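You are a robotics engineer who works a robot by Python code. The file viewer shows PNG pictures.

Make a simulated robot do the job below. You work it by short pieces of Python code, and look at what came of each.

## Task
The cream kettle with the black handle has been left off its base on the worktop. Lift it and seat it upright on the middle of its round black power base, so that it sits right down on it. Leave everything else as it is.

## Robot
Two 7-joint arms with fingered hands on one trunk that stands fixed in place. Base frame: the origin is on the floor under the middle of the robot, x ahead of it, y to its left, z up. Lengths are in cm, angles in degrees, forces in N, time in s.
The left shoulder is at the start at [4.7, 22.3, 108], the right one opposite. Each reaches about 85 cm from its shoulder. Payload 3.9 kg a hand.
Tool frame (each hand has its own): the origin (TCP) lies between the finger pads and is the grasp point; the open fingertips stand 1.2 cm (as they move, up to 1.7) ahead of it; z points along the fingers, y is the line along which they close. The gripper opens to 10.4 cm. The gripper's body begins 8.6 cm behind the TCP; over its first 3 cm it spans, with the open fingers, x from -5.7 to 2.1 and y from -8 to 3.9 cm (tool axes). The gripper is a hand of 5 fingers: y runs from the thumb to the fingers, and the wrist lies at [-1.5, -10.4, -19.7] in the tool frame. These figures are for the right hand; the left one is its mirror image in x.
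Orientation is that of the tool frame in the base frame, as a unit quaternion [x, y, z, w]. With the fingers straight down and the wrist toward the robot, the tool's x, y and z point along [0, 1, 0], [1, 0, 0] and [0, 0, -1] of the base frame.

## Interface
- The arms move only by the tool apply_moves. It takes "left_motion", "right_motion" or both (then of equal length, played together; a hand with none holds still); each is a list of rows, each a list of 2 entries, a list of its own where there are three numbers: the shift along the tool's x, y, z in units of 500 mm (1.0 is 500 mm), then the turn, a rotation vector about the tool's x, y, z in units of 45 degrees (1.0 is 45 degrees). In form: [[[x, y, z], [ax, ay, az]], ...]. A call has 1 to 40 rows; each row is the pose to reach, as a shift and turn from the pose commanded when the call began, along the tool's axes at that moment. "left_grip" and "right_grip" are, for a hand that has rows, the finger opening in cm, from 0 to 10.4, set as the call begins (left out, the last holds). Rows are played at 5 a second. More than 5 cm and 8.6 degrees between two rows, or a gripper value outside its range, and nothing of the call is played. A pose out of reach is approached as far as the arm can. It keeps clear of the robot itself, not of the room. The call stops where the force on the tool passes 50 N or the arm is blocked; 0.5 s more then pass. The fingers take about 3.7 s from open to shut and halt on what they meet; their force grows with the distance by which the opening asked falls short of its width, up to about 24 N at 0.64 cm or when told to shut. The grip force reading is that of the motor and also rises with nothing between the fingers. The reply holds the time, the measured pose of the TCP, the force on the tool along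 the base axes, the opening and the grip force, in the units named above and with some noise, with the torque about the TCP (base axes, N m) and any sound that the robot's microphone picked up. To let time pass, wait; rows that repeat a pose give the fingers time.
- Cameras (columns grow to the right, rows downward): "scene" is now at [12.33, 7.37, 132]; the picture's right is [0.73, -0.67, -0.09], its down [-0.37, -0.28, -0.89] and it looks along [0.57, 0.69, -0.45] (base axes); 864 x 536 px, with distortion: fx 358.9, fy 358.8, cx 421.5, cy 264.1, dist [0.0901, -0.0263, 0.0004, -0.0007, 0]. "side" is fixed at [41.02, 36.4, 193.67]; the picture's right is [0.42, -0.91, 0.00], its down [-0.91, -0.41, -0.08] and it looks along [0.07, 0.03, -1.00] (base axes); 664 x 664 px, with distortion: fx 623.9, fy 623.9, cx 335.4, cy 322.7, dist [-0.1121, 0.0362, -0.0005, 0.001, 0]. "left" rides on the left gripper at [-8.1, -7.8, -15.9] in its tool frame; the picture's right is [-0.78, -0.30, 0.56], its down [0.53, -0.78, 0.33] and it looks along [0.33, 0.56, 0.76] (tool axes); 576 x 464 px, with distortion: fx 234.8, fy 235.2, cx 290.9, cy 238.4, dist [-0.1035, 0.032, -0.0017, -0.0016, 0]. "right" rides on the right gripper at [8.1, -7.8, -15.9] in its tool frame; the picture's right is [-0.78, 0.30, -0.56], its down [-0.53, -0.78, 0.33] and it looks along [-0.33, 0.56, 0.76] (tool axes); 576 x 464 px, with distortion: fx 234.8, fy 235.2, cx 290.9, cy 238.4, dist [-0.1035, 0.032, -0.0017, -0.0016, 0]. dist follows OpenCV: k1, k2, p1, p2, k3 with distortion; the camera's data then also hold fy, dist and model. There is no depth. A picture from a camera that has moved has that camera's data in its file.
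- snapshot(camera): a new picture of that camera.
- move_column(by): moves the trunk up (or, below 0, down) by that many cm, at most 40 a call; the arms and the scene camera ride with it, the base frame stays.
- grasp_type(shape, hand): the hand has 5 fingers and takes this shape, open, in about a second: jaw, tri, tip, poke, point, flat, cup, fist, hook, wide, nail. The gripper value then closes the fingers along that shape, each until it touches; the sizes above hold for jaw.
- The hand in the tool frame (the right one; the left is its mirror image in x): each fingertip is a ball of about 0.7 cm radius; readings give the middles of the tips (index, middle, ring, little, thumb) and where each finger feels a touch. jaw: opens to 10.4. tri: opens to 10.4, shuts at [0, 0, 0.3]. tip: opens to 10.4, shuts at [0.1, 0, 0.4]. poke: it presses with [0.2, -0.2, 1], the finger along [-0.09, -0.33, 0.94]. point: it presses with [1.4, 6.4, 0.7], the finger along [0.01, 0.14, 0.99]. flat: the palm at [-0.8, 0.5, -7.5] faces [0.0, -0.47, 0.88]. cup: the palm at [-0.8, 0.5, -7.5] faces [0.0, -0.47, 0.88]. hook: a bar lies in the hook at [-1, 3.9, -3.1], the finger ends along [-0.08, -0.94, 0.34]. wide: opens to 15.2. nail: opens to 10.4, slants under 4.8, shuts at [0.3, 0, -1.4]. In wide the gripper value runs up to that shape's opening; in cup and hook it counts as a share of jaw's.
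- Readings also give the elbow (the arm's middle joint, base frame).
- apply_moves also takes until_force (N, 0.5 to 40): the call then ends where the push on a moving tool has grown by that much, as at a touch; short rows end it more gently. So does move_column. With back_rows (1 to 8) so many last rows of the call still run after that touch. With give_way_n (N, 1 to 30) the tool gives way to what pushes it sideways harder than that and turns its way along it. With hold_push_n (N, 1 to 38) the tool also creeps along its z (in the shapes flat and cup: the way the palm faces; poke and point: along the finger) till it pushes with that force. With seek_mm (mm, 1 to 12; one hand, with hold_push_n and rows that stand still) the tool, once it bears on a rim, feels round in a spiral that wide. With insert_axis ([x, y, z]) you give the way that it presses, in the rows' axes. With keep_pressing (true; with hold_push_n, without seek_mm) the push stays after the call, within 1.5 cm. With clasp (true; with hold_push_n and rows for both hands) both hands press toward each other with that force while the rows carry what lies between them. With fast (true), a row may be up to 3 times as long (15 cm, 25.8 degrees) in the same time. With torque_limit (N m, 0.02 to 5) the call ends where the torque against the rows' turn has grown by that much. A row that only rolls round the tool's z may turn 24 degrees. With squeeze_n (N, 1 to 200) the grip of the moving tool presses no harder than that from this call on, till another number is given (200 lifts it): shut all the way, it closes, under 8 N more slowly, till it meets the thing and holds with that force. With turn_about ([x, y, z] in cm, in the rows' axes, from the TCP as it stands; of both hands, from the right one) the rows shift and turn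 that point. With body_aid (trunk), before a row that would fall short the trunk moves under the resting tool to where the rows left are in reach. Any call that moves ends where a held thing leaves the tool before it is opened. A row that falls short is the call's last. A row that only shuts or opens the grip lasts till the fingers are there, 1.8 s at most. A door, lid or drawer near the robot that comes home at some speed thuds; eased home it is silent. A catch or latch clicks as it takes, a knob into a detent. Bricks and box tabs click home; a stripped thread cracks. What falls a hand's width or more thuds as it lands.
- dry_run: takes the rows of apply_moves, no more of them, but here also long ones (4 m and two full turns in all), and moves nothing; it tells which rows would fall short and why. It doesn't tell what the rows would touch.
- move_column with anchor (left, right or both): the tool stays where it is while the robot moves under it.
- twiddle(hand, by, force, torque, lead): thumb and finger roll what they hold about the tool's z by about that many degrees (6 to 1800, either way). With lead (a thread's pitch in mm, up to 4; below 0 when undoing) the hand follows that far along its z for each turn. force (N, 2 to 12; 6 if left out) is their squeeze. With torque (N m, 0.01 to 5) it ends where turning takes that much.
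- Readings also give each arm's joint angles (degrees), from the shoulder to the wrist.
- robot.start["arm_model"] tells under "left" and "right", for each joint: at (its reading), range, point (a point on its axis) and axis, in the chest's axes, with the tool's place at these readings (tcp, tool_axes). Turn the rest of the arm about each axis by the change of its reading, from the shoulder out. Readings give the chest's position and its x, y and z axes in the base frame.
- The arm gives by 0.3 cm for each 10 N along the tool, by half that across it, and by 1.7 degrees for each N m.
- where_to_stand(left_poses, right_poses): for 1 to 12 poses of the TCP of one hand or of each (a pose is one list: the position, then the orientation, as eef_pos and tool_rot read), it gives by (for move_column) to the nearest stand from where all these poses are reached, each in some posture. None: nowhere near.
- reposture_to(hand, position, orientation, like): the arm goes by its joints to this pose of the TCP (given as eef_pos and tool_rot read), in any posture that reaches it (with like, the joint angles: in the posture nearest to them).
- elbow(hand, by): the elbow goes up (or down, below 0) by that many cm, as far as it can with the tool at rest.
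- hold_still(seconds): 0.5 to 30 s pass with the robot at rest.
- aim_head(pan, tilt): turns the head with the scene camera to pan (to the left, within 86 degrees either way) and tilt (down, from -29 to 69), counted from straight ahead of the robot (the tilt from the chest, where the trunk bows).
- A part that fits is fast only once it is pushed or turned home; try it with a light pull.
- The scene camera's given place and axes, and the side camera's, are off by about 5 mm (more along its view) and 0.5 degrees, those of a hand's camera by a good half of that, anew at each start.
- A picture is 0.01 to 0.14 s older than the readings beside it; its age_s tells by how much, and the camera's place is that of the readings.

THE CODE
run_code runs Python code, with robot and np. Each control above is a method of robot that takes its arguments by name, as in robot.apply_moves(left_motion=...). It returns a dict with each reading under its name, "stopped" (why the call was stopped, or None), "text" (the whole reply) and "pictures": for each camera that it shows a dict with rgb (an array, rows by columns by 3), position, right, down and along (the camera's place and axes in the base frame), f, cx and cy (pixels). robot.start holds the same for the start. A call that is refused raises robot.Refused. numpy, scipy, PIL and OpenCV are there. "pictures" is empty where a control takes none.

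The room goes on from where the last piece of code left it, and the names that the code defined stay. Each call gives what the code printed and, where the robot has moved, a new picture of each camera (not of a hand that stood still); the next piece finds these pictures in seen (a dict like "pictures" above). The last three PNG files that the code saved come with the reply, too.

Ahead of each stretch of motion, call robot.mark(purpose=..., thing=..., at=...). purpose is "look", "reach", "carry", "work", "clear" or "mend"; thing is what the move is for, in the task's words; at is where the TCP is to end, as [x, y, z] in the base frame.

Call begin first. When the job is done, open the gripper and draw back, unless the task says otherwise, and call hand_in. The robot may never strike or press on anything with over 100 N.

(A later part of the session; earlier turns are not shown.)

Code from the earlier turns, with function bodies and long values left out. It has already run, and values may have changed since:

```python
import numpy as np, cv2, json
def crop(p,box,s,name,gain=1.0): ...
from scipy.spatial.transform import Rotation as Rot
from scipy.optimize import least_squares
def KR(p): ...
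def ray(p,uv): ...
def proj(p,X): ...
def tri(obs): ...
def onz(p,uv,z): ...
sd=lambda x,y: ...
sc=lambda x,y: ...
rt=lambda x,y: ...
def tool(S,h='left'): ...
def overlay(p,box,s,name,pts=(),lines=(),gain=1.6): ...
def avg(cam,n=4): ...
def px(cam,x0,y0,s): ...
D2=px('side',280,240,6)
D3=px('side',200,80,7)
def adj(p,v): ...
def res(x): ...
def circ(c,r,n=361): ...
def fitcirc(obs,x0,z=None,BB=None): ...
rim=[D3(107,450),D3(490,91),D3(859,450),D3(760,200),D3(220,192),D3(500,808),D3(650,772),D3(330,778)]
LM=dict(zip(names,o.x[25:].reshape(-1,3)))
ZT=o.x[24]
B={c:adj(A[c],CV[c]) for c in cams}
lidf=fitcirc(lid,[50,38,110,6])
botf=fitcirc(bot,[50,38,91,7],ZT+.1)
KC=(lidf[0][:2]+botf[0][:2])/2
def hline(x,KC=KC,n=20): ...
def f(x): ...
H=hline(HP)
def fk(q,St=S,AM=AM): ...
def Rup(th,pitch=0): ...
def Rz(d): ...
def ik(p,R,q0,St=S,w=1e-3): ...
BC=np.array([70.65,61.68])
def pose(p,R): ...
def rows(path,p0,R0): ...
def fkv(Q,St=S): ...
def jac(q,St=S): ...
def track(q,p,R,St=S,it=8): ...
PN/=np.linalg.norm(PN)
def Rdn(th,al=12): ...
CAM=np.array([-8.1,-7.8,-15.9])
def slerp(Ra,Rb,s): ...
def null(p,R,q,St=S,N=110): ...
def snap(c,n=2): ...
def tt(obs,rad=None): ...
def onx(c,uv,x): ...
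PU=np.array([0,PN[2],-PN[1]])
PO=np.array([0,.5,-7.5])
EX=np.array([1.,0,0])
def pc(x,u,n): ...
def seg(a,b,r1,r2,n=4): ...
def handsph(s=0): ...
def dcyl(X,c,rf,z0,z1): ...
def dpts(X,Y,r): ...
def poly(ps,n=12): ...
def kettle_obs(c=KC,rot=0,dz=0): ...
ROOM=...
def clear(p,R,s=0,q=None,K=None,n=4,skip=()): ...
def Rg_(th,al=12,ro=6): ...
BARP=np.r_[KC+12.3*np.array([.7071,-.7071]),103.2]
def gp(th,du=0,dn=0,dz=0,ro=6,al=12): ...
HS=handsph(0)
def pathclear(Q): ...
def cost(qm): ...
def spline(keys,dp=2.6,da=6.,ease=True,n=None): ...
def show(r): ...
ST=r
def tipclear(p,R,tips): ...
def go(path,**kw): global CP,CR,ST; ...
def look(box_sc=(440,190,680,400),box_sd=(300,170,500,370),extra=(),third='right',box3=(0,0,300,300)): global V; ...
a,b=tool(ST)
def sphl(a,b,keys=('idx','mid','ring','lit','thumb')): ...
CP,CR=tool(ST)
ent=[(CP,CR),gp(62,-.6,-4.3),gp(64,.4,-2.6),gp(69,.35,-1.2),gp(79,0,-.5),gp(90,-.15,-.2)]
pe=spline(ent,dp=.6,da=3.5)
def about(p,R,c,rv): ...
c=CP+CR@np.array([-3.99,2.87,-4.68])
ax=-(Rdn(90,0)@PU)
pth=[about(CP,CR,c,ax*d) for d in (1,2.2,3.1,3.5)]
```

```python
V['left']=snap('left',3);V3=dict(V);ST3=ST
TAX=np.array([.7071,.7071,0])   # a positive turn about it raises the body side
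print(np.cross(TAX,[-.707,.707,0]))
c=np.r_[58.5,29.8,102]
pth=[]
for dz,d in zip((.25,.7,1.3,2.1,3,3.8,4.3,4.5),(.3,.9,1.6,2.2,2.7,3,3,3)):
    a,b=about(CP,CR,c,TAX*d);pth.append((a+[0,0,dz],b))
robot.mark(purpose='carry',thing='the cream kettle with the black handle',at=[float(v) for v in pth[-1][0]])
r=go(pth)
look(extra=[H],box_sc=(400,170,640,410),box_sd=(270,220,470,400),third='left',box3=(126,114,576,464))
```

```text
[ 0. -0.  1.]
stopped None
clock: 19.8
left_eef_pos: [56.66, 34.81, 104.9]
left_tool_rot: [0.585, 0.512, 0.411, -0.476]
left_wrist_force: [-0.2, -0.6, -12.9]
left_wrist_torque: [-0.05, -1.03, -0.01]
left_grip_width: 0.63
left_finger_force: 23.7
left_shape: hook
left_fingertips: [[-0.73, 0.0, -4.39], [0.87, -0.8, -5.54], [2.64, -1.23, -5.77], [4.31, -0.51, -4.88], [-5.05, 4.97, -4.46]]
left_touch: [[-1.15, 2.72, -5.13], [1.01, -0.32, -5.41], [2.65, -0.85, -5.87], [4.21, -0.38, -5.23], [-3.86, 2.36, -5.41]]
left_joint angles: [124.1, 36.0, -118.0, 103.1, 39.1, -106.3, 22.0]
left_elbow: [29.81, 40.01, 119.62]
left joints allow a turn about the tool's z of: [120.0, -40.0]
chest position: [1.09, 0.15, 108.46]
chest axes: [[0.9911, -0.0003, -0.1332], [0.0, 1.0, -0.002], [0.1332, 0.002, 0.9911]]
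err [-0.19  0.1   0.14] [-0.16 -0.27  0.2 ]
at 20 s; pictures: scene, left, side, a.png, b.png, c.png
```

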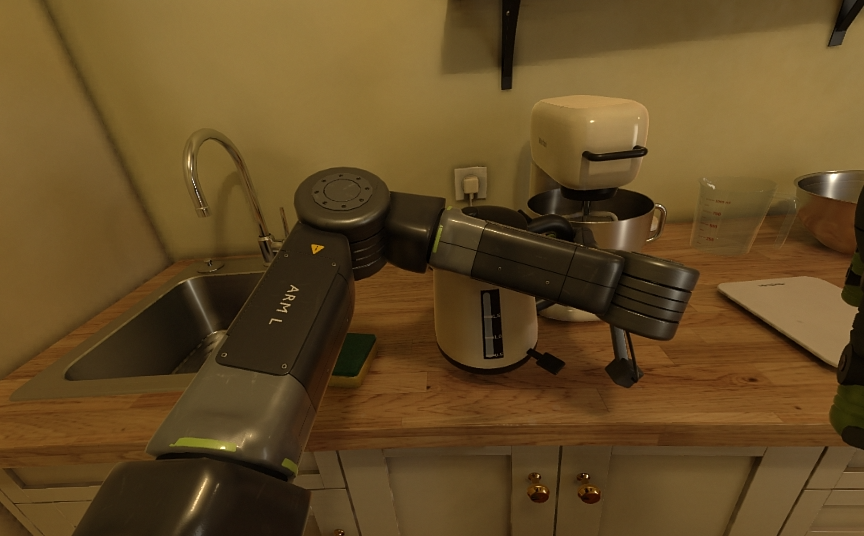

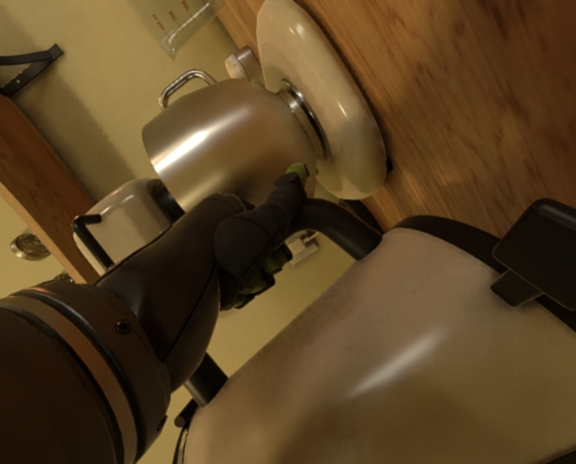

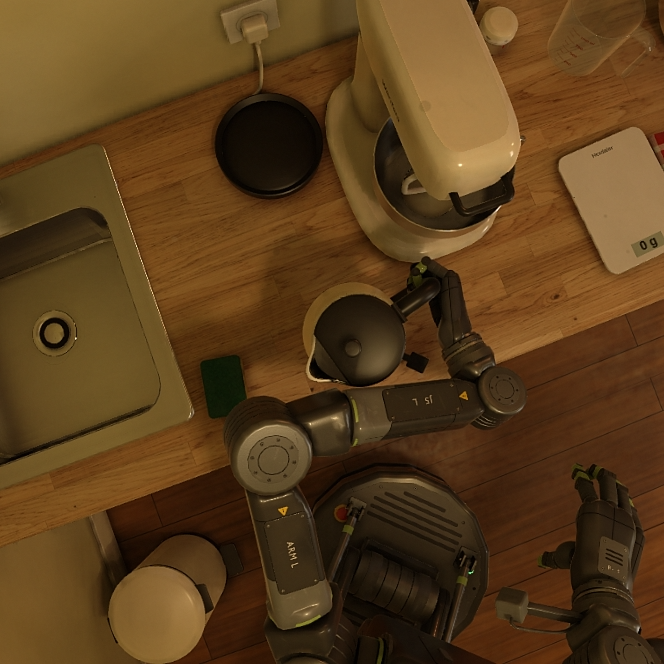

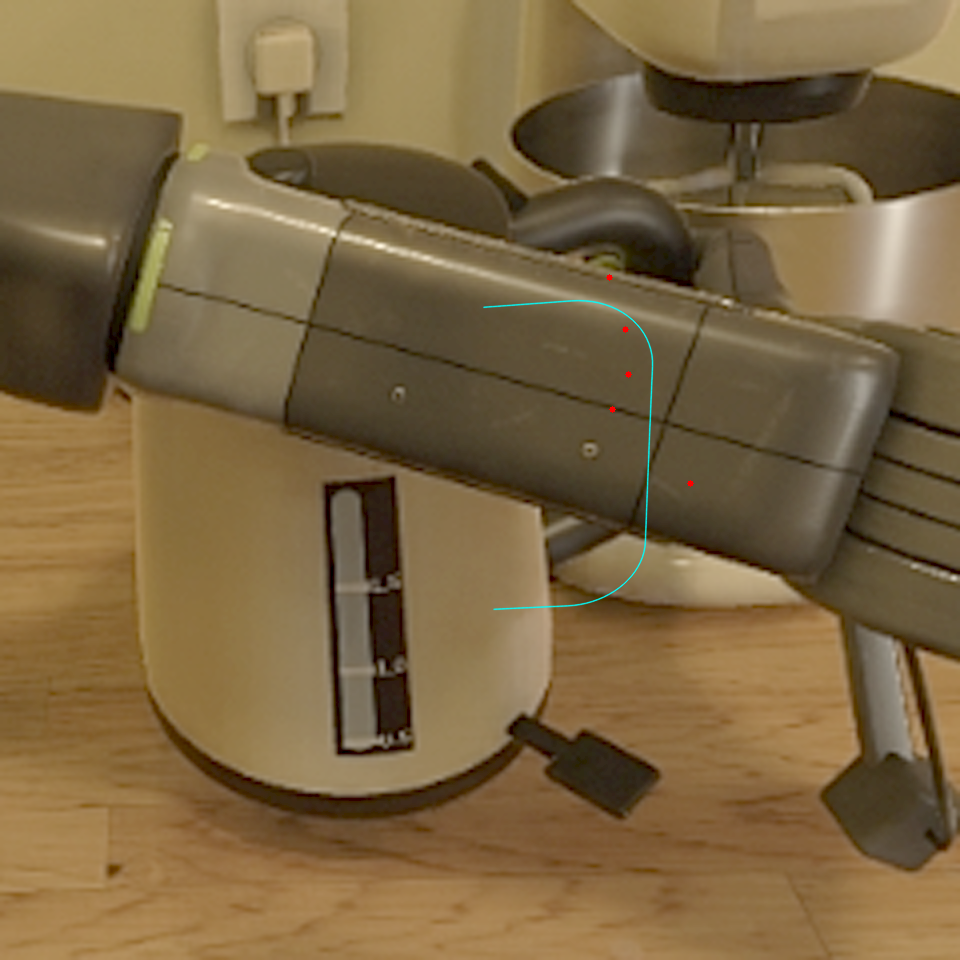

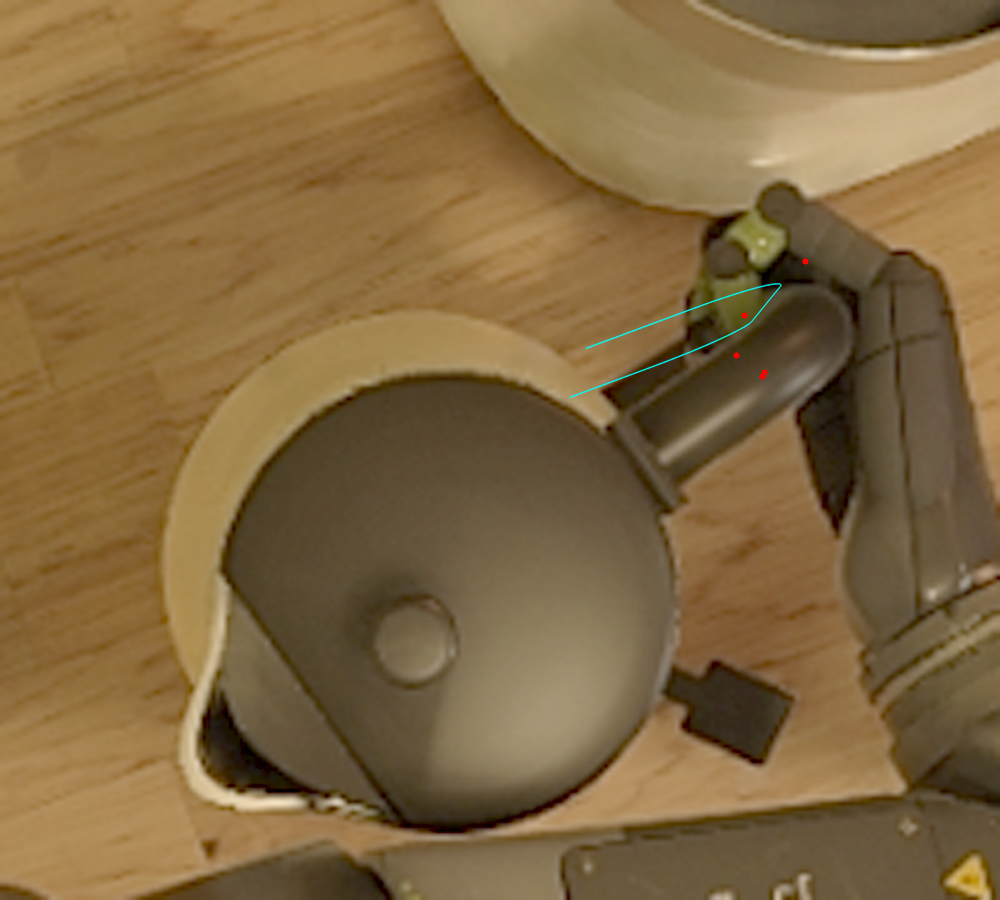

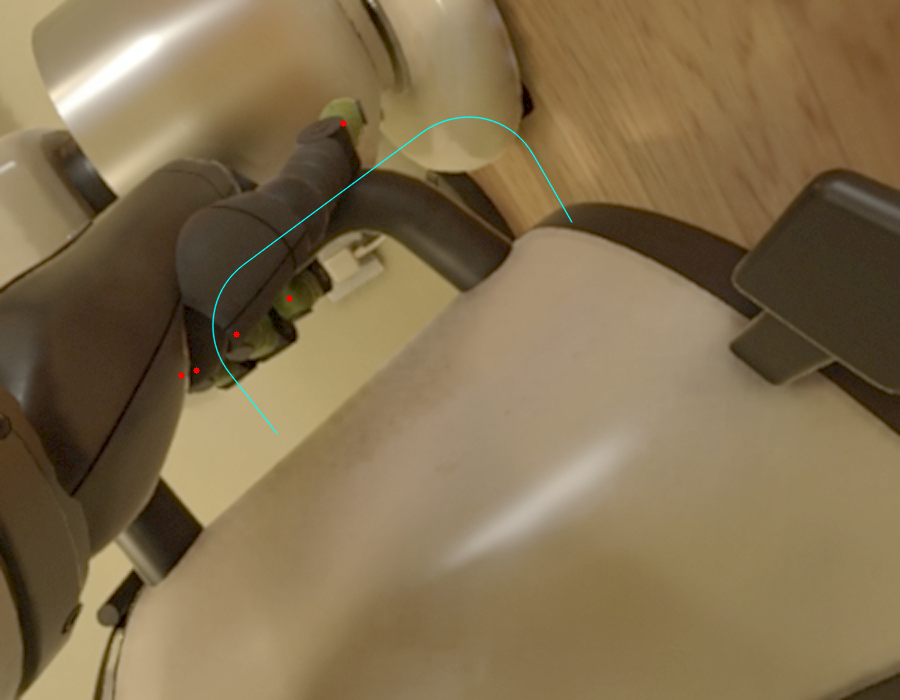

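```python
V4=dict(V);ST4=ST
K0=np.r_[KC,ZT]
KM={n:LM[n]-K0 for n in ('lev1','lev2','g_tl','g_tr','g_bl','g_br','knob')}
KM['lidA']=onz(B['side'],D2(160,278)[1],lidf[0][2])-K0;KM['lidB']=onz(B['side'],D2(280,618)[1],lidf[0][2])-K0
KCI={'lid':circ([0,0,lidf[0][2]-ZT],lidf[0][3],1441),'bot':circ([0,0,.1],botf[0][3],1441),'belly':circ([0,0,2.0],7.88,1441)}
def kfit(VV,pts,cir,x0):
    def f(x):
        R=Rot.from_rotvec(np.radians(x[3:])).as_matrix();r=[]
        for n,(c,uv) in pts:
            o_,d=ray(VV[c],uv);r+=list(np.cross(x[:3]+R@KM[n]-o_,d))
        for n,(c,uv) in cir:
            o_,d=ray(VV[c],uv);r.append(np.linalg.norm(np.cross(x[:3]+KCI[n]@R.T-o_,d),axis=1).min())
        return np.array(r)
    o=least_squares(f,x0);R=Rot.from_rotvec(np.radians(o.x[3:])).as_matrix()
    hd_=R@[.7071,-.7071,0]
    print('bottom',o.x[:3],'axis',R[:,2]*100,'tilt',round(np.degrees(np.arccos(R[2,2])),1),'handle',round(np.degrees(np.arctan2(hd_[1],hd_[0])),1),'lowest',round((o.x[:3]+KCI['bot']@R.T)[:,2].min()-.1,2),'rms',round(np.std(o.fun),2),'max',round(np.abs(o.fun).max(),2))
    return o.x[:3],R
c_=px('scene',400,170,4);d_=px('side',270,220,5)
kp,kR=kfit(V4,[('lev1',c_(624,816)),('lev2',c_(660,774)),('g_tl',c_(323,483)),('g_tr',c_(395,476)),('g_bl',c_(336,755)),('g_br',c_(414,750)),('lev1',d_(762,767)),('lev2',d_(795,699)),('knob',d_(415,641)),('lidA',d_(221,568)),('lidB',d_(405,820))],
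 [('lid',d_(*u)) for u in [(450,372),(300,425),(570,402),(675,600),(610,762),(470,829)]]+[('bot',c_(*u)) for u in [(350,817),(250,797),(180,747),(460,790)]]+[('belly',d_(*u)) for u in [(162,560),(230,385),(410,310)]],[50,38,94,0,-14,15])
a,b=tool(ST);print('cog est',kp+kR@[0,0,7], 'from torque',a[:2]+np.array([-103/12.9,5/12.9]))
r=robot.snapshot(camera='left');print(r['text'])
l2=r['pictures']['left']
crop(l2,(126,114,576,464),2,'a.png',1.9)
overlay(snap('right'),(0,0,300,300),3,'b.png',[],[kp+(H-K0)@kR.T,kp+KCI['lid']@kR.T,kp+KCI['bot']@kR.T],gain=1.9)
```

```text
bottom [48.15 36.39 95.5 ] axis [-10.13  -6.84  99.25] tilt 7.0 handle -30.7 lowest 94.55 rms 0.07 max 0.19
cog est [ 47.44  35.91 102.44] from torque [48.68 35.2 ]
taken
at 20 s; pictures: a.png, b.png
```

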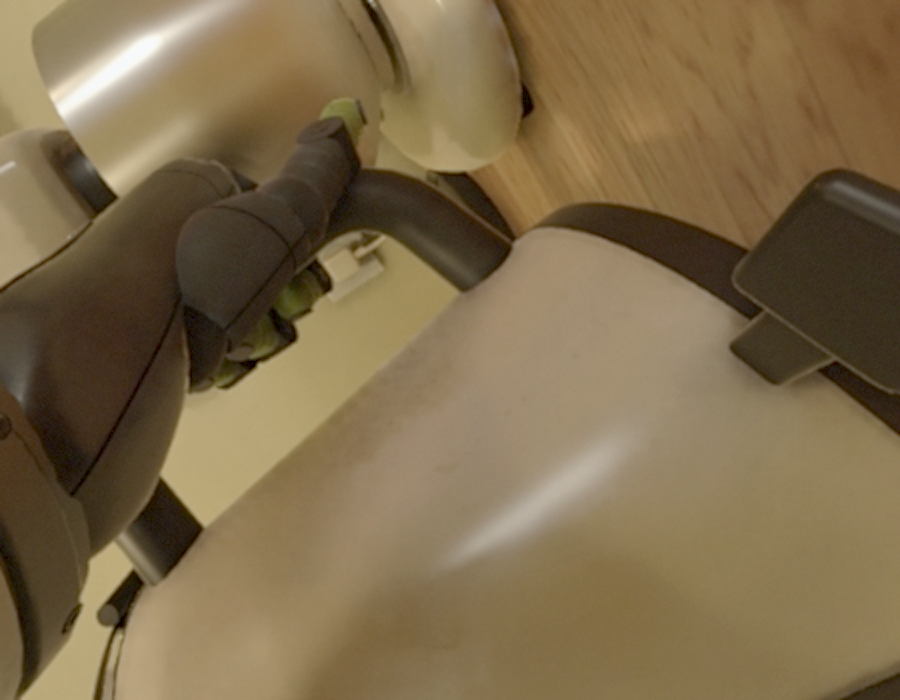

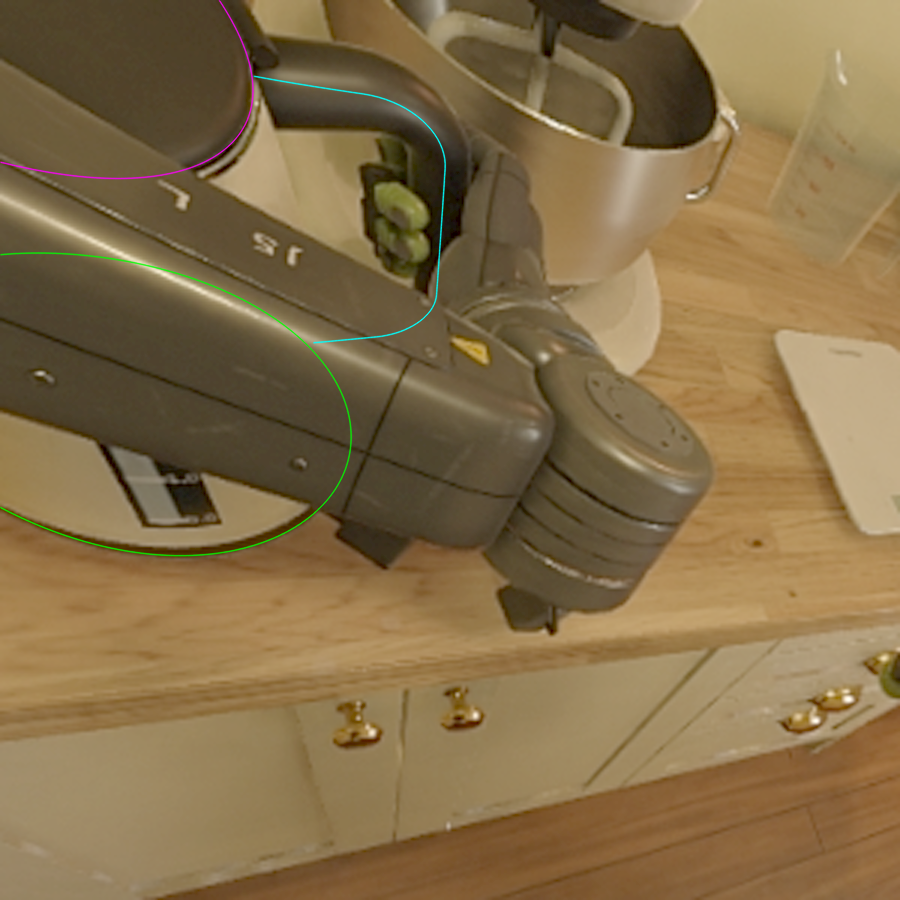

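```python
a,b=tool(ST);GK=(b.T@(kp-a),b.T@kR)       # kettle in the tool frame
def hand_for(kp_,kR_,G=None):
    G=G or GK;R=kR_@G[1].T;return kp_-R@G[0],R
def kettle_for(p,R,G=None):
    G=G or GK;return p+R@G[0],R@G[1]
KB=np.array([8.7,-8.7,0])
KS=np.concatenate([circ([0,0,h],6.95-.115*(h+ZT-102) if h>1 else 7.72,37) for h in (0,2,6,10,14,19)])
def kclear(p,R):
    k,Rk=kettle_for(p,R);X=k+np.r_[KS,H-K0,[KM['lev1'],KM['lev2']]]@Rk.T;r=np.r_[np.zeros(len(KS)),np.full(len(H),1.1),.3,.3]
    return sorted((round(float((f(X)-r).min()),1),n) for n,f in ROOM.items())[:3]
ROOM['base']=lambda X:dcyl(X,BC,lambda z:8.9+0*z,ZT,94.5)
ROOM['sponge']=lambda X:dcyl(X,onz(B['side'],(224,386),94)[:2],lambda z:5.5+0*z,ZT,94.5)
yaw0=14.3;yawE=yaw0-83
def key(bar,z,yaw,lev=1):
    Rk=Rz(yaw-yaw0)@slerp(kR,Rz(yaw0),lev);return hand_for(np.r_[bar,z]-Rk@KB,Rk)
print(kp+kR@KB)
CP,CR=tool(ST)
keys=[(CP,CR),key([55.3,36],97.2,yaw0-25,.8),key([57,44],97.5,yaw0-54),hand_for(np.r_[BC,97.0],Rz(yawE))]
pth=spline(keys,dp=1.2,da=3.2)
q=np.array(ST['left_joint angles'])
for i,(a,b) in enumerate(pth):
    q=track(q,a,b)
    if i%2==1 or i==len(pth)-1: print(a.round(1),kettle_for(a,b)[0].round(1),q.round(),fkv(q)[2][0,3].round(),clear(a,b,.7,q,K={},n=3),kclear(a,b))
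print(len(pth),robot.dry_run(left_motion=rows(pth+[hand_for(np.r_[BC,92.8],Rz(yawE))],CP,CR))['text'])
```

```text
[58.71 30.11 96.14]
[ 56.5  35.6 105. ] [48.  37.6 95.7] [ 125.   39. -119.  105.   38. -103.   20.] [ 29.  42. 120.] [(3.0, 'bowl', 'mid'), (5.6, 'mixbase', 'thumb'), (8.2, 'top', 'thumb')] [(3.6, 'top'), (6.0, 'bowl'), (6.2, 'mixbase')]
[ 56.3  37.2 105.3] [47.8 40.  96.2] [ 127.   45. -119.  110.   36.  -97.   16.] [ 26.  44. 119.] [(3.3, 'bowl', 'ring'), (5.9, 'mixbase', 'thumb'), (8.4, 'top', 'thumb')] [(4.2, 'top'), (6.4, 'bowl'), (6.4, 'sponge')]
[ 56.1  38.7 105.5] [47.8 42.3 96.6] [ 130.   51. -120.  114.   35.  -89.   11.] [ 24.  47. 119.] [(3.8, 'bowl', 'ring'), (6.3, 'mixbase', 'thumb'), (8.6, 'top', 'thumb')] [(4.8, 'top'), (5.3, 'sponge'), (6.9, 'bowl')]
[ 56.2  40.3 105.7] [48.  44.7 96.9] [ 132.   58. -121.  116.   34.  -82.    5.] [ 21.  49. 118.] [(4.2, 'bowl', 'ring'), (6.8, 'mixbase', 'thumb'), (8.9, 'top', 'thumb')] [(4.8, 'sponge'), (5.3, 'top'), (7.3, 'bowl')]
[ 56.4  41.9 105.9] [48.7 47.1 97.2] [ 134.   64. -121.  117.   34.  -73.   -2.] [ 18.  51. 117.] [(4.5, 'bowl', 'ring'), (7.1, 'mixbase', 'thumb'), (9.0, 'top', 'thumb')] [(4.8, 'sponge'), (5.7, 'top'), (7.7, 'bowl')]
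[ 56.9  43.4 106. ] [49.7 49.5 97.3] [ 135.   70. -122.  116.   36.  -63.  -10.] [ 16.  52. 115.] [(4.8, 'bowl', 'ring'), (7.3, 'mixbase', 'thumb'), (9.1, 'top', 'thumb')] [(5.5, 'sponge'), (5.9, 'top'), (8.0, 'bowl')]
[ 57.7  45.  106.1] [51.1 51.7 97.5] [ 137.   74. -122.  113.   39.  -54.  -20.] [ 14.  53. 114.] [(5.0, 'bowl', 'ring'), (7.5, 'mixbase', 'thumb'), (9.2, 'top', 'thumb')] [(6.1, 'base'), (6.1, 'top'), (6.7, 'sponge')]
[ 58.8  46.4 106.1] [52.9 53.8 97.5] [ 138.   77. -123.  109.   46.  -44.  -31.] [ 12.  54. 113.] [(5.0, 'bowl', 'ring'), (7.7, 'mixbase', 'thumb'), (9.2, 'top', 'thumb')] [(4.1, 'base'), (6.1, 'top'), (8.3, 'bowl')]
[ 60.1  47.7 106.1] [55.1 55.7 97.5] [ 139.   78. -124.  104.   57.  -35.  -45.] [ 12.  54. 113.] [(4.9, 'bowl', 'ring'), (7.6, 'mixbase', 'thumb'), (9.2, 'sponge', 'cam')] [(3.0, 'base'), (6.2, 'top'), (8.1, 'bowl')]
[ 61.8  48.8 106. ] [57.7 57.4 97.5] [ 139.   77. -126.   96.   75.  -27.  -66.] [ 12.  54. 113.] [(4.6, 'bowl', 'ring'), (7.3, 'mixbase', 'thumb'), (8.9, 'sponge', 'cam')] [(3.0, 'base'), (6.1, 'top'), (7.6, 'mixbase')]
[ 63.8  49.8 106. ] [60.7 58.8 97.4] [ 136.   75. -125.   87.  103.  -24.  -96.] [ 13.  54. 114.] [(4.2, 'bowl', 'ring'), (7.0, 'mixbase', 'thumb'), (9.1, 'top', 'thumb')] [(2.9, 'base'), (6.0, 'top'), (6.5, 'mixbase')]
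[ 66.   50.7 105.8] [63.8 59.9 97.3] [ 126.   72. -116.   76.  128.  -28. -124.] [ 16.  53. 113.] [(3.8, 'bowl', 'ring'), (6.7, 'mixbase', 'thumb'), (9.0, 'top', 'thumb')] [(2.8, 'base'), (5.2, 'mixbase'), (5.9, 'top')]
[ 68.4  51.4 105.7] [67.2 60.9 97.1] [ 117.   67. -107.   63.  143.  -38. -143.] [ 19.  52. 112.] [(3.6, 'bowl', 'ring'), (6.4, 'mixbase', 'thumb'), (8.8, 'mixhead', 'lit')] [(2.6, 'base'), (4.1, 'mixbase'), (5.8, 'top')]
[ 70.4  52.1 105.6] [70.1 61.5 97. ] [ 111.   60. -102.   47.  151.  -49. -154.] [ 22.  50. 112.] [(3.6, 'bowl', 'ring'), (6.1, 'mixbase', 'thumb'), (8.3, 'base', 'thumb')] [(2.5, 'base'), (3.3, 'mixbase'), (5.7, 'top')]
[ 70.8  52.2 105.6] [70.6 61.7 97. ] [ 110.   58. -101.   43.  153.  -52. -156.] [ 23.  49. 112.] [(3.6, 'bowl', 'ring'), (6.0, 'mixbase', 'thumb'), (8.1, 'base', 'thumb')] [(2.5, 'base'), (3.2, 'mixbase'), (5.6, 'top')]
29 every row is in reach
left fingertips at the last pose, as now bent (base frame): [[66.5, 51.8, 101.9], [65.8, 52.1, 103.9], [66.0, 52.1, 105.6], [67.5, 51.2, 106.8], [65.4, 47.8, 96.7]]
at 20 s; pictures: scene, side
```

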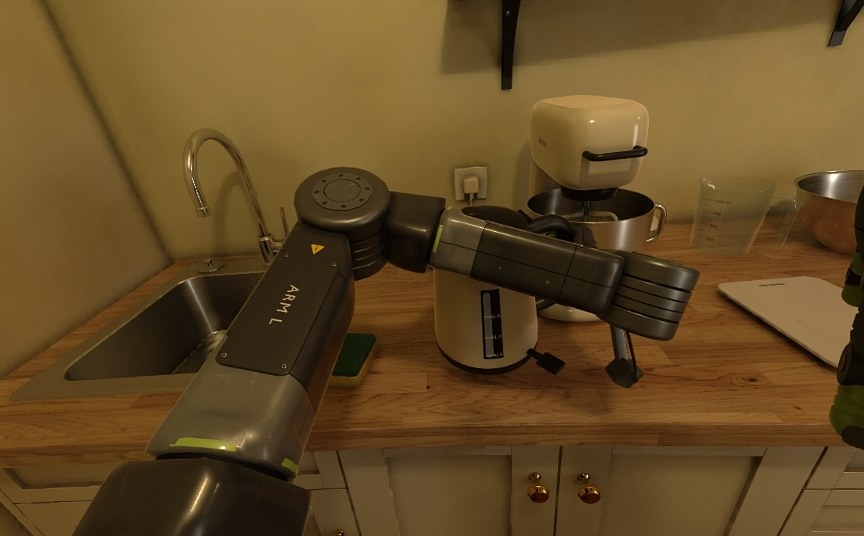

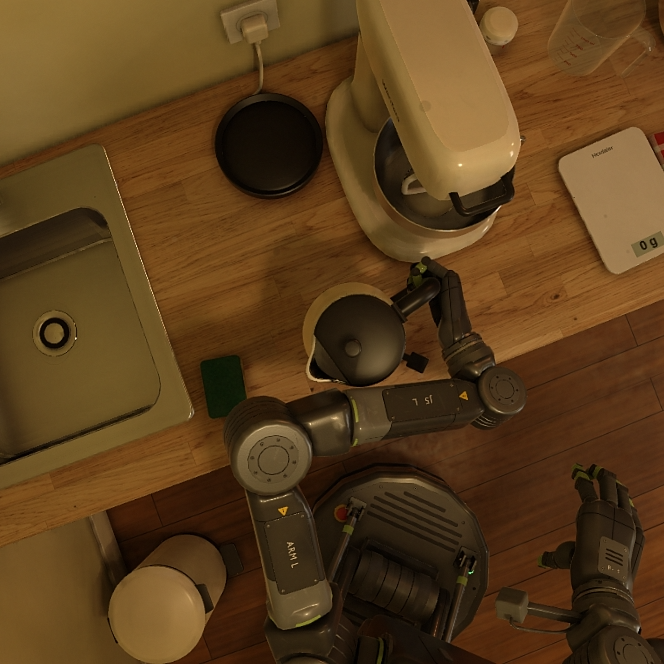

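```python
def exitpath(p,R):
    n=R@PN;n[2]=0;n/=np.linalg.norm(n);u=np.array([n[1],-n[0],0])
    return [(p,R),(p-2.5*n+.2*u,R),(p-5*n-1*u+[0,0,.3],R),(p-7*n-4.5*u+[0,0,1.5],R),(p-8.5*n-11*u+[0,0,5],R)]
for rot in (-70,-76,-83):
    yawE=yaw0+rot
    keys=[(CP,CR),key([55.8,36],97.2,yaw0+rot*.3,.8),key([57.8,43.8],97.5,yaw0+rot*.64),hand_for(np.r_[BC,97.0],Rz(yawE))]
    pth=spline(keys,dp=1.2,da=3.2)
    dn_=hand_for(np.r_[BC,93],Rz(yawE));ex=spline(exitpath(*dn_),dp=2)
    q=np.array(ST['left_joint angles'])
    for a,b in pth+[dn_]: q=track(q,a,b)
    print(rot,q.round(),clear(a,b,0,q,K={},n=4),kclear(a,b),min(kclear(*x)[0] for x in pth),min(clear(*x,.7,K={})[0] for x in pth))
    for a,b in ex[1::2]:
        q=track(q,a,b);print('    ',a.round(1),q.round(),clear(a,b,0,q,K=kettle_obs(BC,yawE,93-ZT),n=4))
    print(robot.dry_run(left_motion=rows(pth[1::2]+[pth[-1],dn_]+ex,CP,CR))['text'].split('\n')[0])
```

```text
-70 [ 105.   59.  -99.   53.  140.  -32. -141.] [(0.4, 'bowl', 'ring'), (1.6, 'mixbase', 'thumb'), (4.7, 'top', 'thumb'), (5.6, 'base', 'thumb')] [(-1.2, 'base'), (1.6, 'top'), (1.7, 'mixbase')] (2.5, 'base') (2.3, 'bowl', 'ring')
     [ 71.8  50.8 101.6] [ 108.   62. -103.   61.  136.  -27. -135.] [(-0.9, 'bowl', 'ring'), (1.5, 'handle', 'idx'), (1.7, 'mixbase', 'thumb'), (4.7, 'top', 'thumb')]
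     [ 68.5  49.3 102. ] [ 115.   68. -110.   74.  128.  -23. -125.] [(-0.7, 'bowl', 'ring'), (1.9, 'handle', 'idx'), (2.0, 'mixbase', 'thumb'), (5.1, 'top', 'thumb')]
     [ 65.   50.1 103.1] [ 122.   75. -113.   81.  123.  -25. -120.] [(2.1, 'bowl', 'ring'), (2.6, 'handle', 'mid'), (4.6, 'mixbase', 'thumb'), (6.2, 'top', 'thumb')]
     [ 61.9  51.6 104.7] [ 126.   80. -114.   85.  119.  -29. -118.] [(4.4, 'handle', 'ring'), (5.1, 'bowl', 'ring'), (7.8, 'sponge', 'cam'), (7.8, 'top', 'thumb')]
     [ 59.5  53.  106.2] [ 130.   84. -113.   87.  117.  -34. -118.] [(6.5, 'handle', 'ring'), (7.7, 'bowl', 'ring'), (8.6, 'sponge', 'cam'), (9.1, 'body', 'mid')]
every row is in reach
-76 [ 105.   60.  -98.   50.  148.  -39. -151.] [(0.8, 'bowl', 'ring'), (1.7, 'mixbase', 'thumb'), (4.7, 'top', 'thumb'), (5.6, 'base', 'thumb')] [(-1.2, 'base'), (1.6, 'top'), (1.7, 'mixbase')] (2.5, 'base') (2.8, 'bowl', 'ring')
     [ 70.7  50.8 101.6] [ 107.   63. -101.   59.  145.  -35. -147.] [(-0.1, 'bowl', 'ring'), (1.5, 'handle', 'idx'), (1.7, 'mixbase', 'thumb'), (4.7, 'top', 'thumb')]
     [ 67.2  49.6 102. ] [ 112.   70. -105.   72.  139.  -30. -140.] [(0.9, 'bowl', 'ring'), (1.9, 'handle', 'idx'), (2.9, 'mixbase', 'thumb'), (5.1, 'top', 'thumb')]
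     [ 63.8  50.8 103.1] [ 117.   77. -107.   78.  135.  -32. -136.] [(2.6, 'handle', 'mid'), (3.8, 'bowl', 'ring'), (6.2, 'mixbase', 'thumb'), (6.2, 'top', 'thumb')]
     [ 60.9  52.6 104.7] [ 120.   81. -106.   81.  132.  -37. -134.] [(4.4, 'handle', 'ring'), (7.0, 'bowl', 'ring'), (7.8, 'top', 'thumb'), (8.2, 'sponge', 'cam')]
     [ 58.7  54.2 106.2] [ 123.   85. -105.   81.  130.  -41. -133.] [(6.5, 'handle', 'ring'), (9.1, 'body', 'mid'), (9.3, 'sponge', 'cam'), (9.4, 'top', 'thumb')]
every row is in reach
-83 [ 105.   59.  -99.   45.  155.  -49. -160.] [(1.7, 'bowl', 'ring'), (2.5, 'mixbase', 'thumb'), (4.7, 'top', 'thumb'), (5.6, 'base', 'thumb')] [(-1.2, 'base'), (1.6, 'top'), (1.7, 'mixbase')] (2.5, 'base') (2.8, 'bowl', 'ring')
     [ 69.4  50.9 101.6] [ 107.   64. -100.   55.  153.  -44. -157.] [(1.3, 'bowl', 'ring'), (1.5, 'handle', 'idx'), (2.6, 'mixbase', 'thumb'), (4.7, 'top', 'thumb')]
     [ 65.8  50.1 102. ] [ 110.   71. -103.   68.  148.  -40. -152.] [(1.9, 'handle', 'idx'), (2.7, 'bowl', 'ring'), (4.7, 'mixbase', 'thumb'), (5.1, 'top', 'thumb')]
     [ 62.5  51.7 103.1] [ 114.   77. -103.   72.  146.  -42. -150.] [(2.6, 'handle', 'mid'), (5.9, 'bowl', 'ring'), (6.2, 'top', 'thumb'), (8.1, 'mixbase', 'idx')]
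     [ 59.9  53.8 104.7] [ 117.   81. -103.   73.  143.  -47. -148.] [(4.4, 'handle', 'ring'), (7.8, 'top', 'thumb'), (8.7, 'body', 'mid'), (9.1, 'bowl', 'ring')]
     [ 57.9  55.7 106.2] [ 120.   83. -102.   72.  141.  -52. -148.] [(6.5, 'handle', 'ring'), (9.1, 'body', 'mid'), (9.4, 'top', 'thumb'), (11.0, 'lever', 'idx')]
every row is in reach
at 20 s; pictures: scene, side
```

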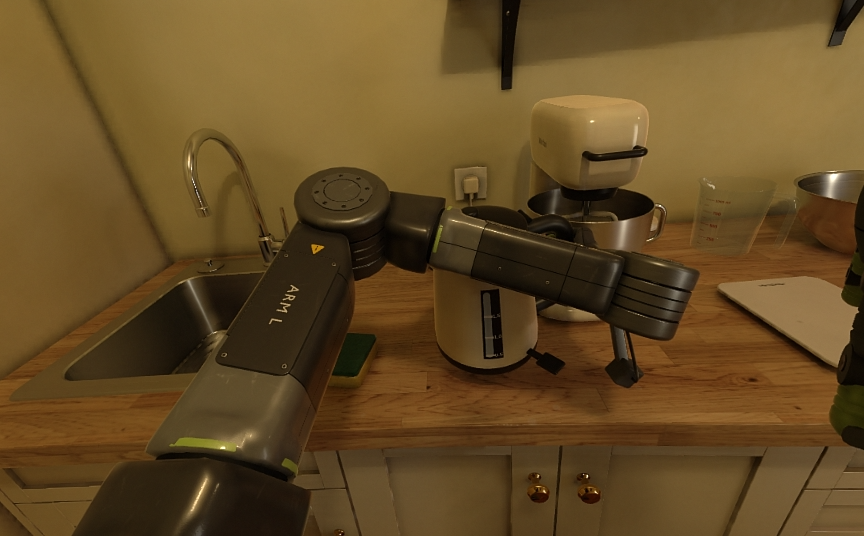

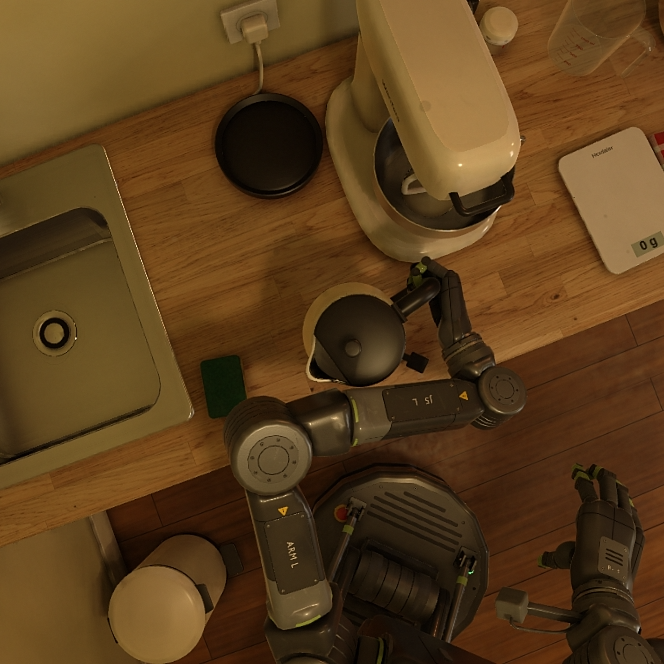

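```python
rot=-82;yawE=yaw0+rot
keys=[(CP,CR),key([55.8,36],97.3,yaw0+rot*.3,.8),key([57.8,43.8],98,yaw0+rot*.64),hand_for(np.r_[BC,97.4],Rz(yawE))]
pth=spline(keys,dp=1.15,da=3.1)
robot.mark(purpose='carry',thing='the cream kettle with the black handle',at=[float(v) for v in pth[-1][0]])
r=go(pth)
kp,kR=kettle_for(*tool(ST))
def klines(kp,kR): return [kp+(H-K0)@kR.T,kp+KCI['lid']@kR.T,kp+KCI['bot']@kR.T]
look(extra=[],box_sc=(400,130,567,310),box_sd=(190,40,390,240),third='left',box3=(226,114,576,464))
```

```text
stopped None
clock: 27.0
left_eef_pos: [71.09, 52.22, 106.0]
left_tool_rot: [0.798, -0.029, 0.588, -0.126]
left_wrist_force: [0.2, 0.9, -13.5]
left_wrist_torque: [-1.1, -0.38, -0.01]
left_grip_width: 0.31
left_finger_force: 24.0
left_shape: hook
left_fingertips: [[-0.87, -0.36, -4.65], [0.81, -1.2, -6.2], [2.47, -1.77, -6.98], [4.34, -0.85, -5.51], [-5.05, 4.97, -4.46]]
left_touch: [[-1.11, 2.42, -5.19], [0.95, -0.81, -6.18], [2.71, -1.4, -6.77], [4.08, -0.67, -5.9], [-3.72, 2.18, -5.51]]
left_joint angles: [107.3, 59.8, -90.5, 47.0, 141.1, -50.9, -149.2]
left_elbow: [22.69, 49.23, 111.19]
left joints allow a turn about the tool's z of: [170.0, -360.0]
chest position: [1.08, 0.47, 108.32]
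chest axes: [[0.9911, -0.0005, -0.1334], [0.0, 1.0, -0.0038], [0.1334, 0.0038, 0.9911]]
err [0.11 0.01 0.02] [0.07 0.18 0.28]
at 27 s; pictures: scene, left, side, a.png, b.png, c.png
```

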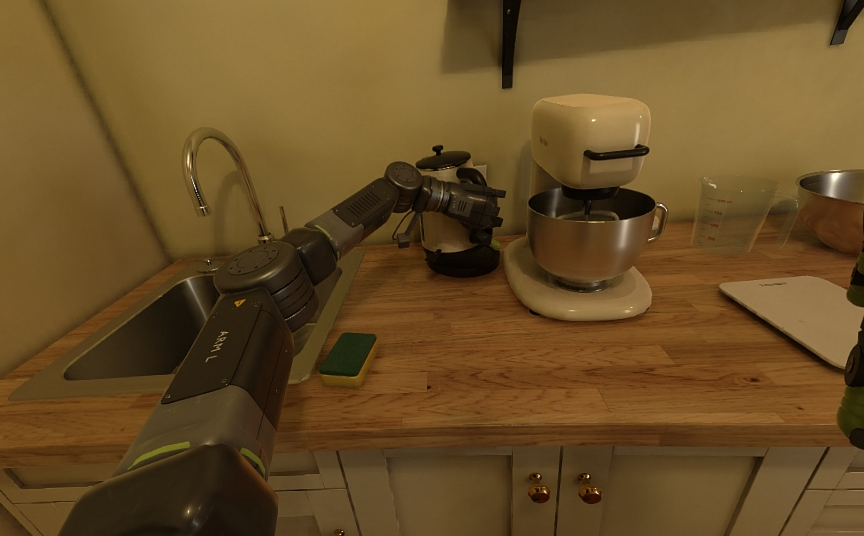

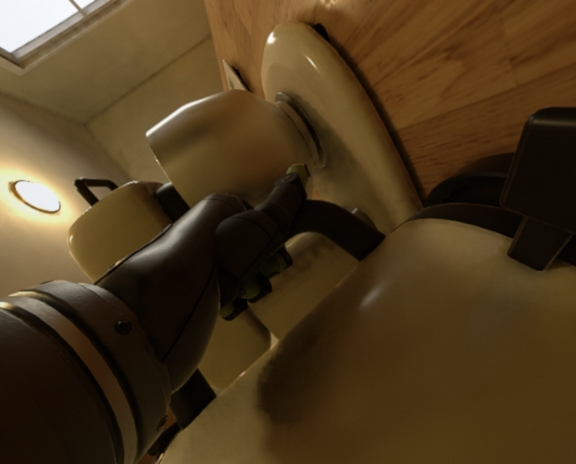

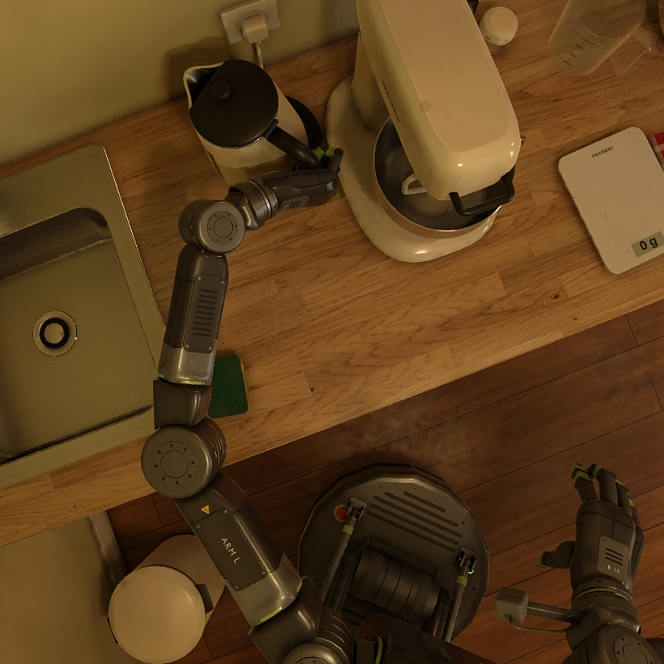

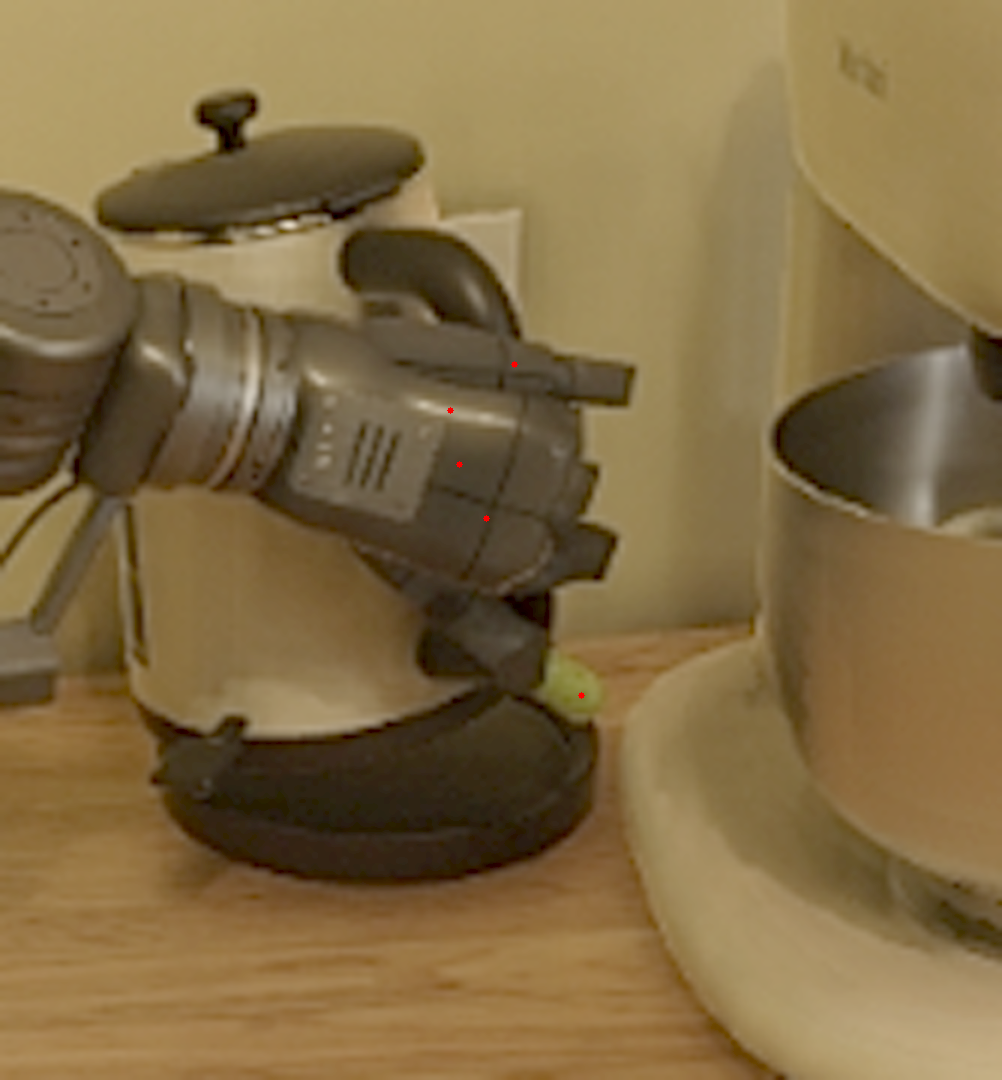

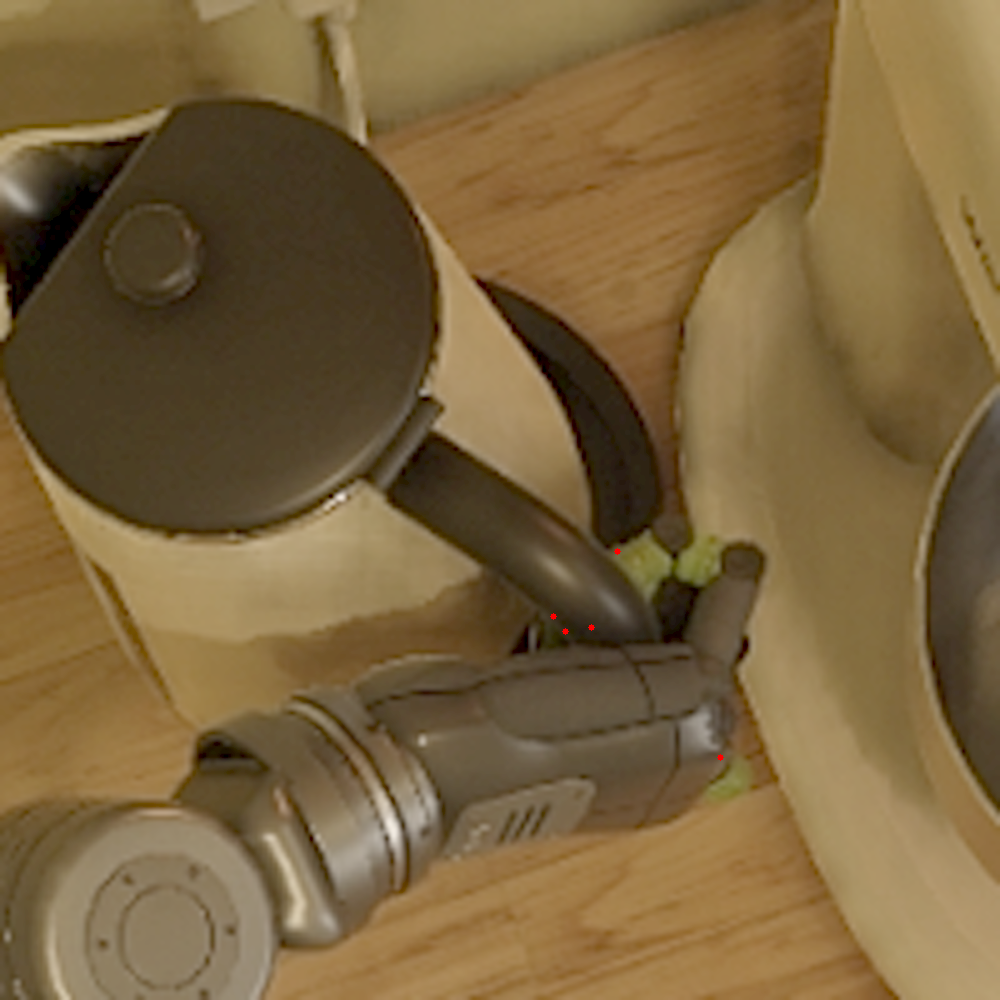

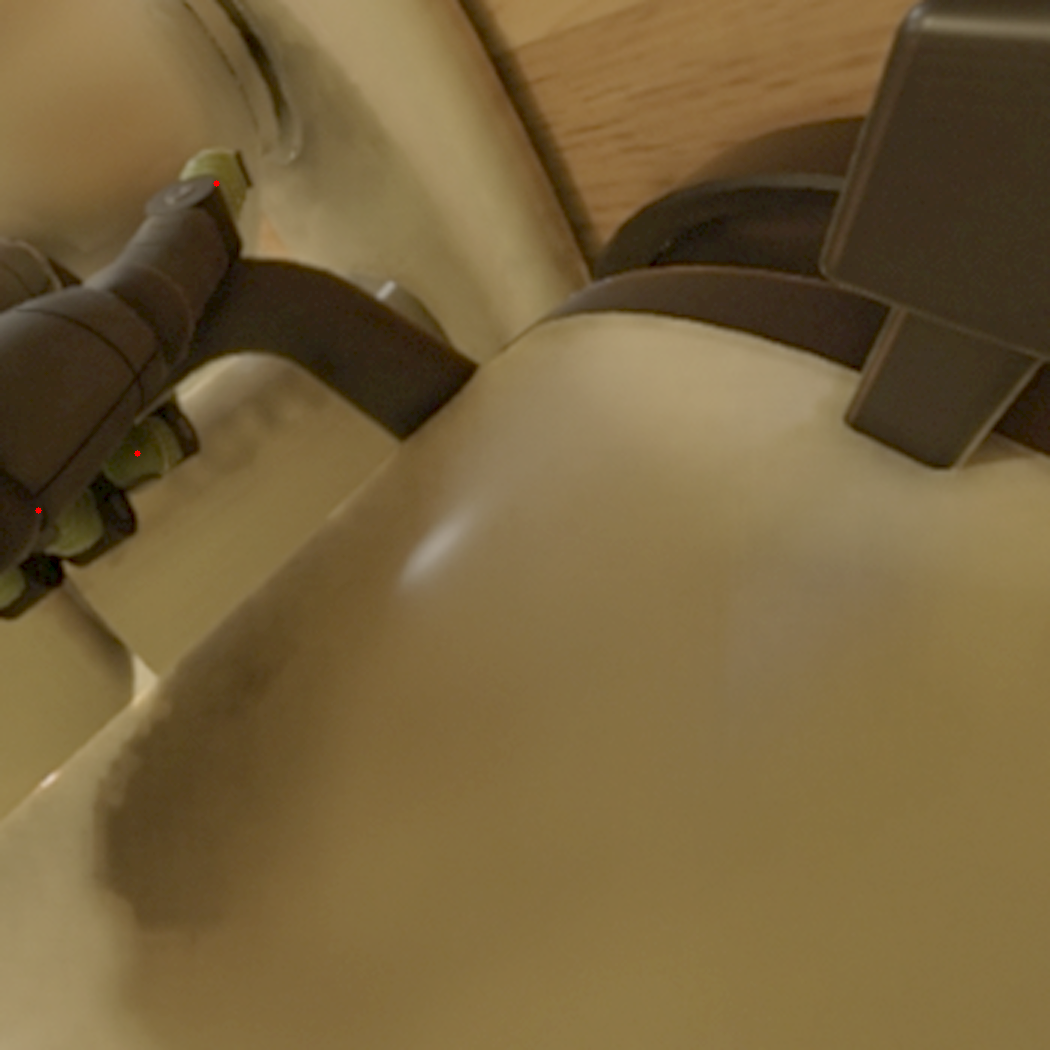

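```python
V5=dict(V);ST5=ST
c_=px('scene',400,130,6);d_=px('side',190,40,5);l_=px('left',226,114,3)
pts5=[('knob',c_(227,107)),('knob',d_(153,254)),('lidA',d_(176,104)),('lidB',d_(10,322)),('lev2',l_(912,12)),('lev1',c_(150,780)),('lev2',c_(203,797))]
cir5=[('lid',d_(*u)) for u in [(240,97),(370,152),(441,300),(330,497),(210,537),(80,490),(10,400)]]+[('lid',c_(*u)) for u in [(96,212),(425,155),(200,233),(300,215)]]+[('bot',l_(*u)) for u in [(620,274),(700,266),(800,274),(860,292)]]
kp,kR=kfit(V5,pts5,cir5,[68,62,97,0,0,-58])
_=kfit(V5,pts5[:4]+pts5[5:],cir5[:-4],[68,62,97,0,0,-58])
BB={'side':B['side'],'scene':V5['scene'],'left':V5['left']}
print('rim',fitcirc(rim+[l_(740,178),l_(830,176),l_(650,208),l_(605,250),c_(400,836),c_(500,820),c_(598,745)],[70,61,93,9],BB=BB))
print('rim scene',fitcirc(rim+[c_(400,836),c_(500,820),c_(598,745),c_(300,832)],[70,61,93,9],BB=BB))
print('foot',fitcirc([c_(390,882),c_(270,870),c_(190,832),c_(520,858),c_(580,815),D3(490,830),D3(350,805),D3(640,795),l_(860,117),l_(780,131),l_(720,160)],[70,61,93,9],ZT+.05,BB=BB))
print('foot free',fitcirc([c_(390,882),c_(270,870),c_(190,832),c_(520,858),c_(580,815),D3(490,830),D3(350,805),D3(640,795),l_(860,117),l_(780,131),l_(720,160)],[70,61,91.4,9],BB=BB))
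ex_=klines(kp,kR)+[circ([70.75,61.72,94.0],8.86),circ([70.75,61.72,ZT],8.86)]
overlay(V5['scene'],(400,130,530,290),6,'a.png',[kp+kR@KM[n] for n in KM],ex_,gain=2.3)
overlay(V5['side'],(170,40,370,240),5,'b.png',[kp+kR@KM[n] for n in KM],ex_,gain=1.9)
overlay(V5['left'],(126,64,576,464),2.4,'c.png',[kp+kR@KM[n] for n in ('lev2',)],ex_,gain=2.3)
a,b=tool(ST)
print('bar in palm',((kp+(H[[25,35,45,60,75,85]]-K0)@kR.T-a)@b-PO)@np.c_[EX,PU,PN])
print('lever to cam',[np.linalg.norm(kp+kR@KM[n]-a-b@CAM) for n in ('lev1','lev2')],a+b@CAM,kp+kR@KM['lev1'])
```

```text
bottom [69.16 61.92 97.37] axis [-10.52   2.9   99.4 ] tilt 6.3 handle -103.1 lowest 96.53 rms 0.15 max 0.61
bottom [69.2  61.84 97.36] axis [-10.82   3.33  99.36] tilt 6.5 handle -103.8 lowest 96.49 rms 0.16 max 0.58
rim (array([70.97, 61.98, 93.68,  8.8 ]), np.float64(0.2035491787610386))
rim scene (array([70.8 , 61.68, 94.  ,  8.87]), np.float64(0.10388005919159404))
foot (array([70.96, 61.82, 91.4 ,  8.36]), np.float64(0.32249674863524314))
foot free (array([70.99, 61.81, 91.88,  8.71]), np.float64(0.21447775252315449))
bar in palm [[ 6.23 -3.21  0.98]
 [ 4.9  -1.44  0.05]
 [ 3.19 -0.48  0.26]
 [ 0.54  0.83  0.77]
 [-2.11  2.14  1.28]
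 [-3.89  2.85  1.81]]
lever to cam [np.float64(7.509799658396445), np.float64(7.887741406330564)] [ 52.76  58.68 104.68] [56.7  59.47 98.33]
at 27 s; pictures: a.png, b.png, c.png
```

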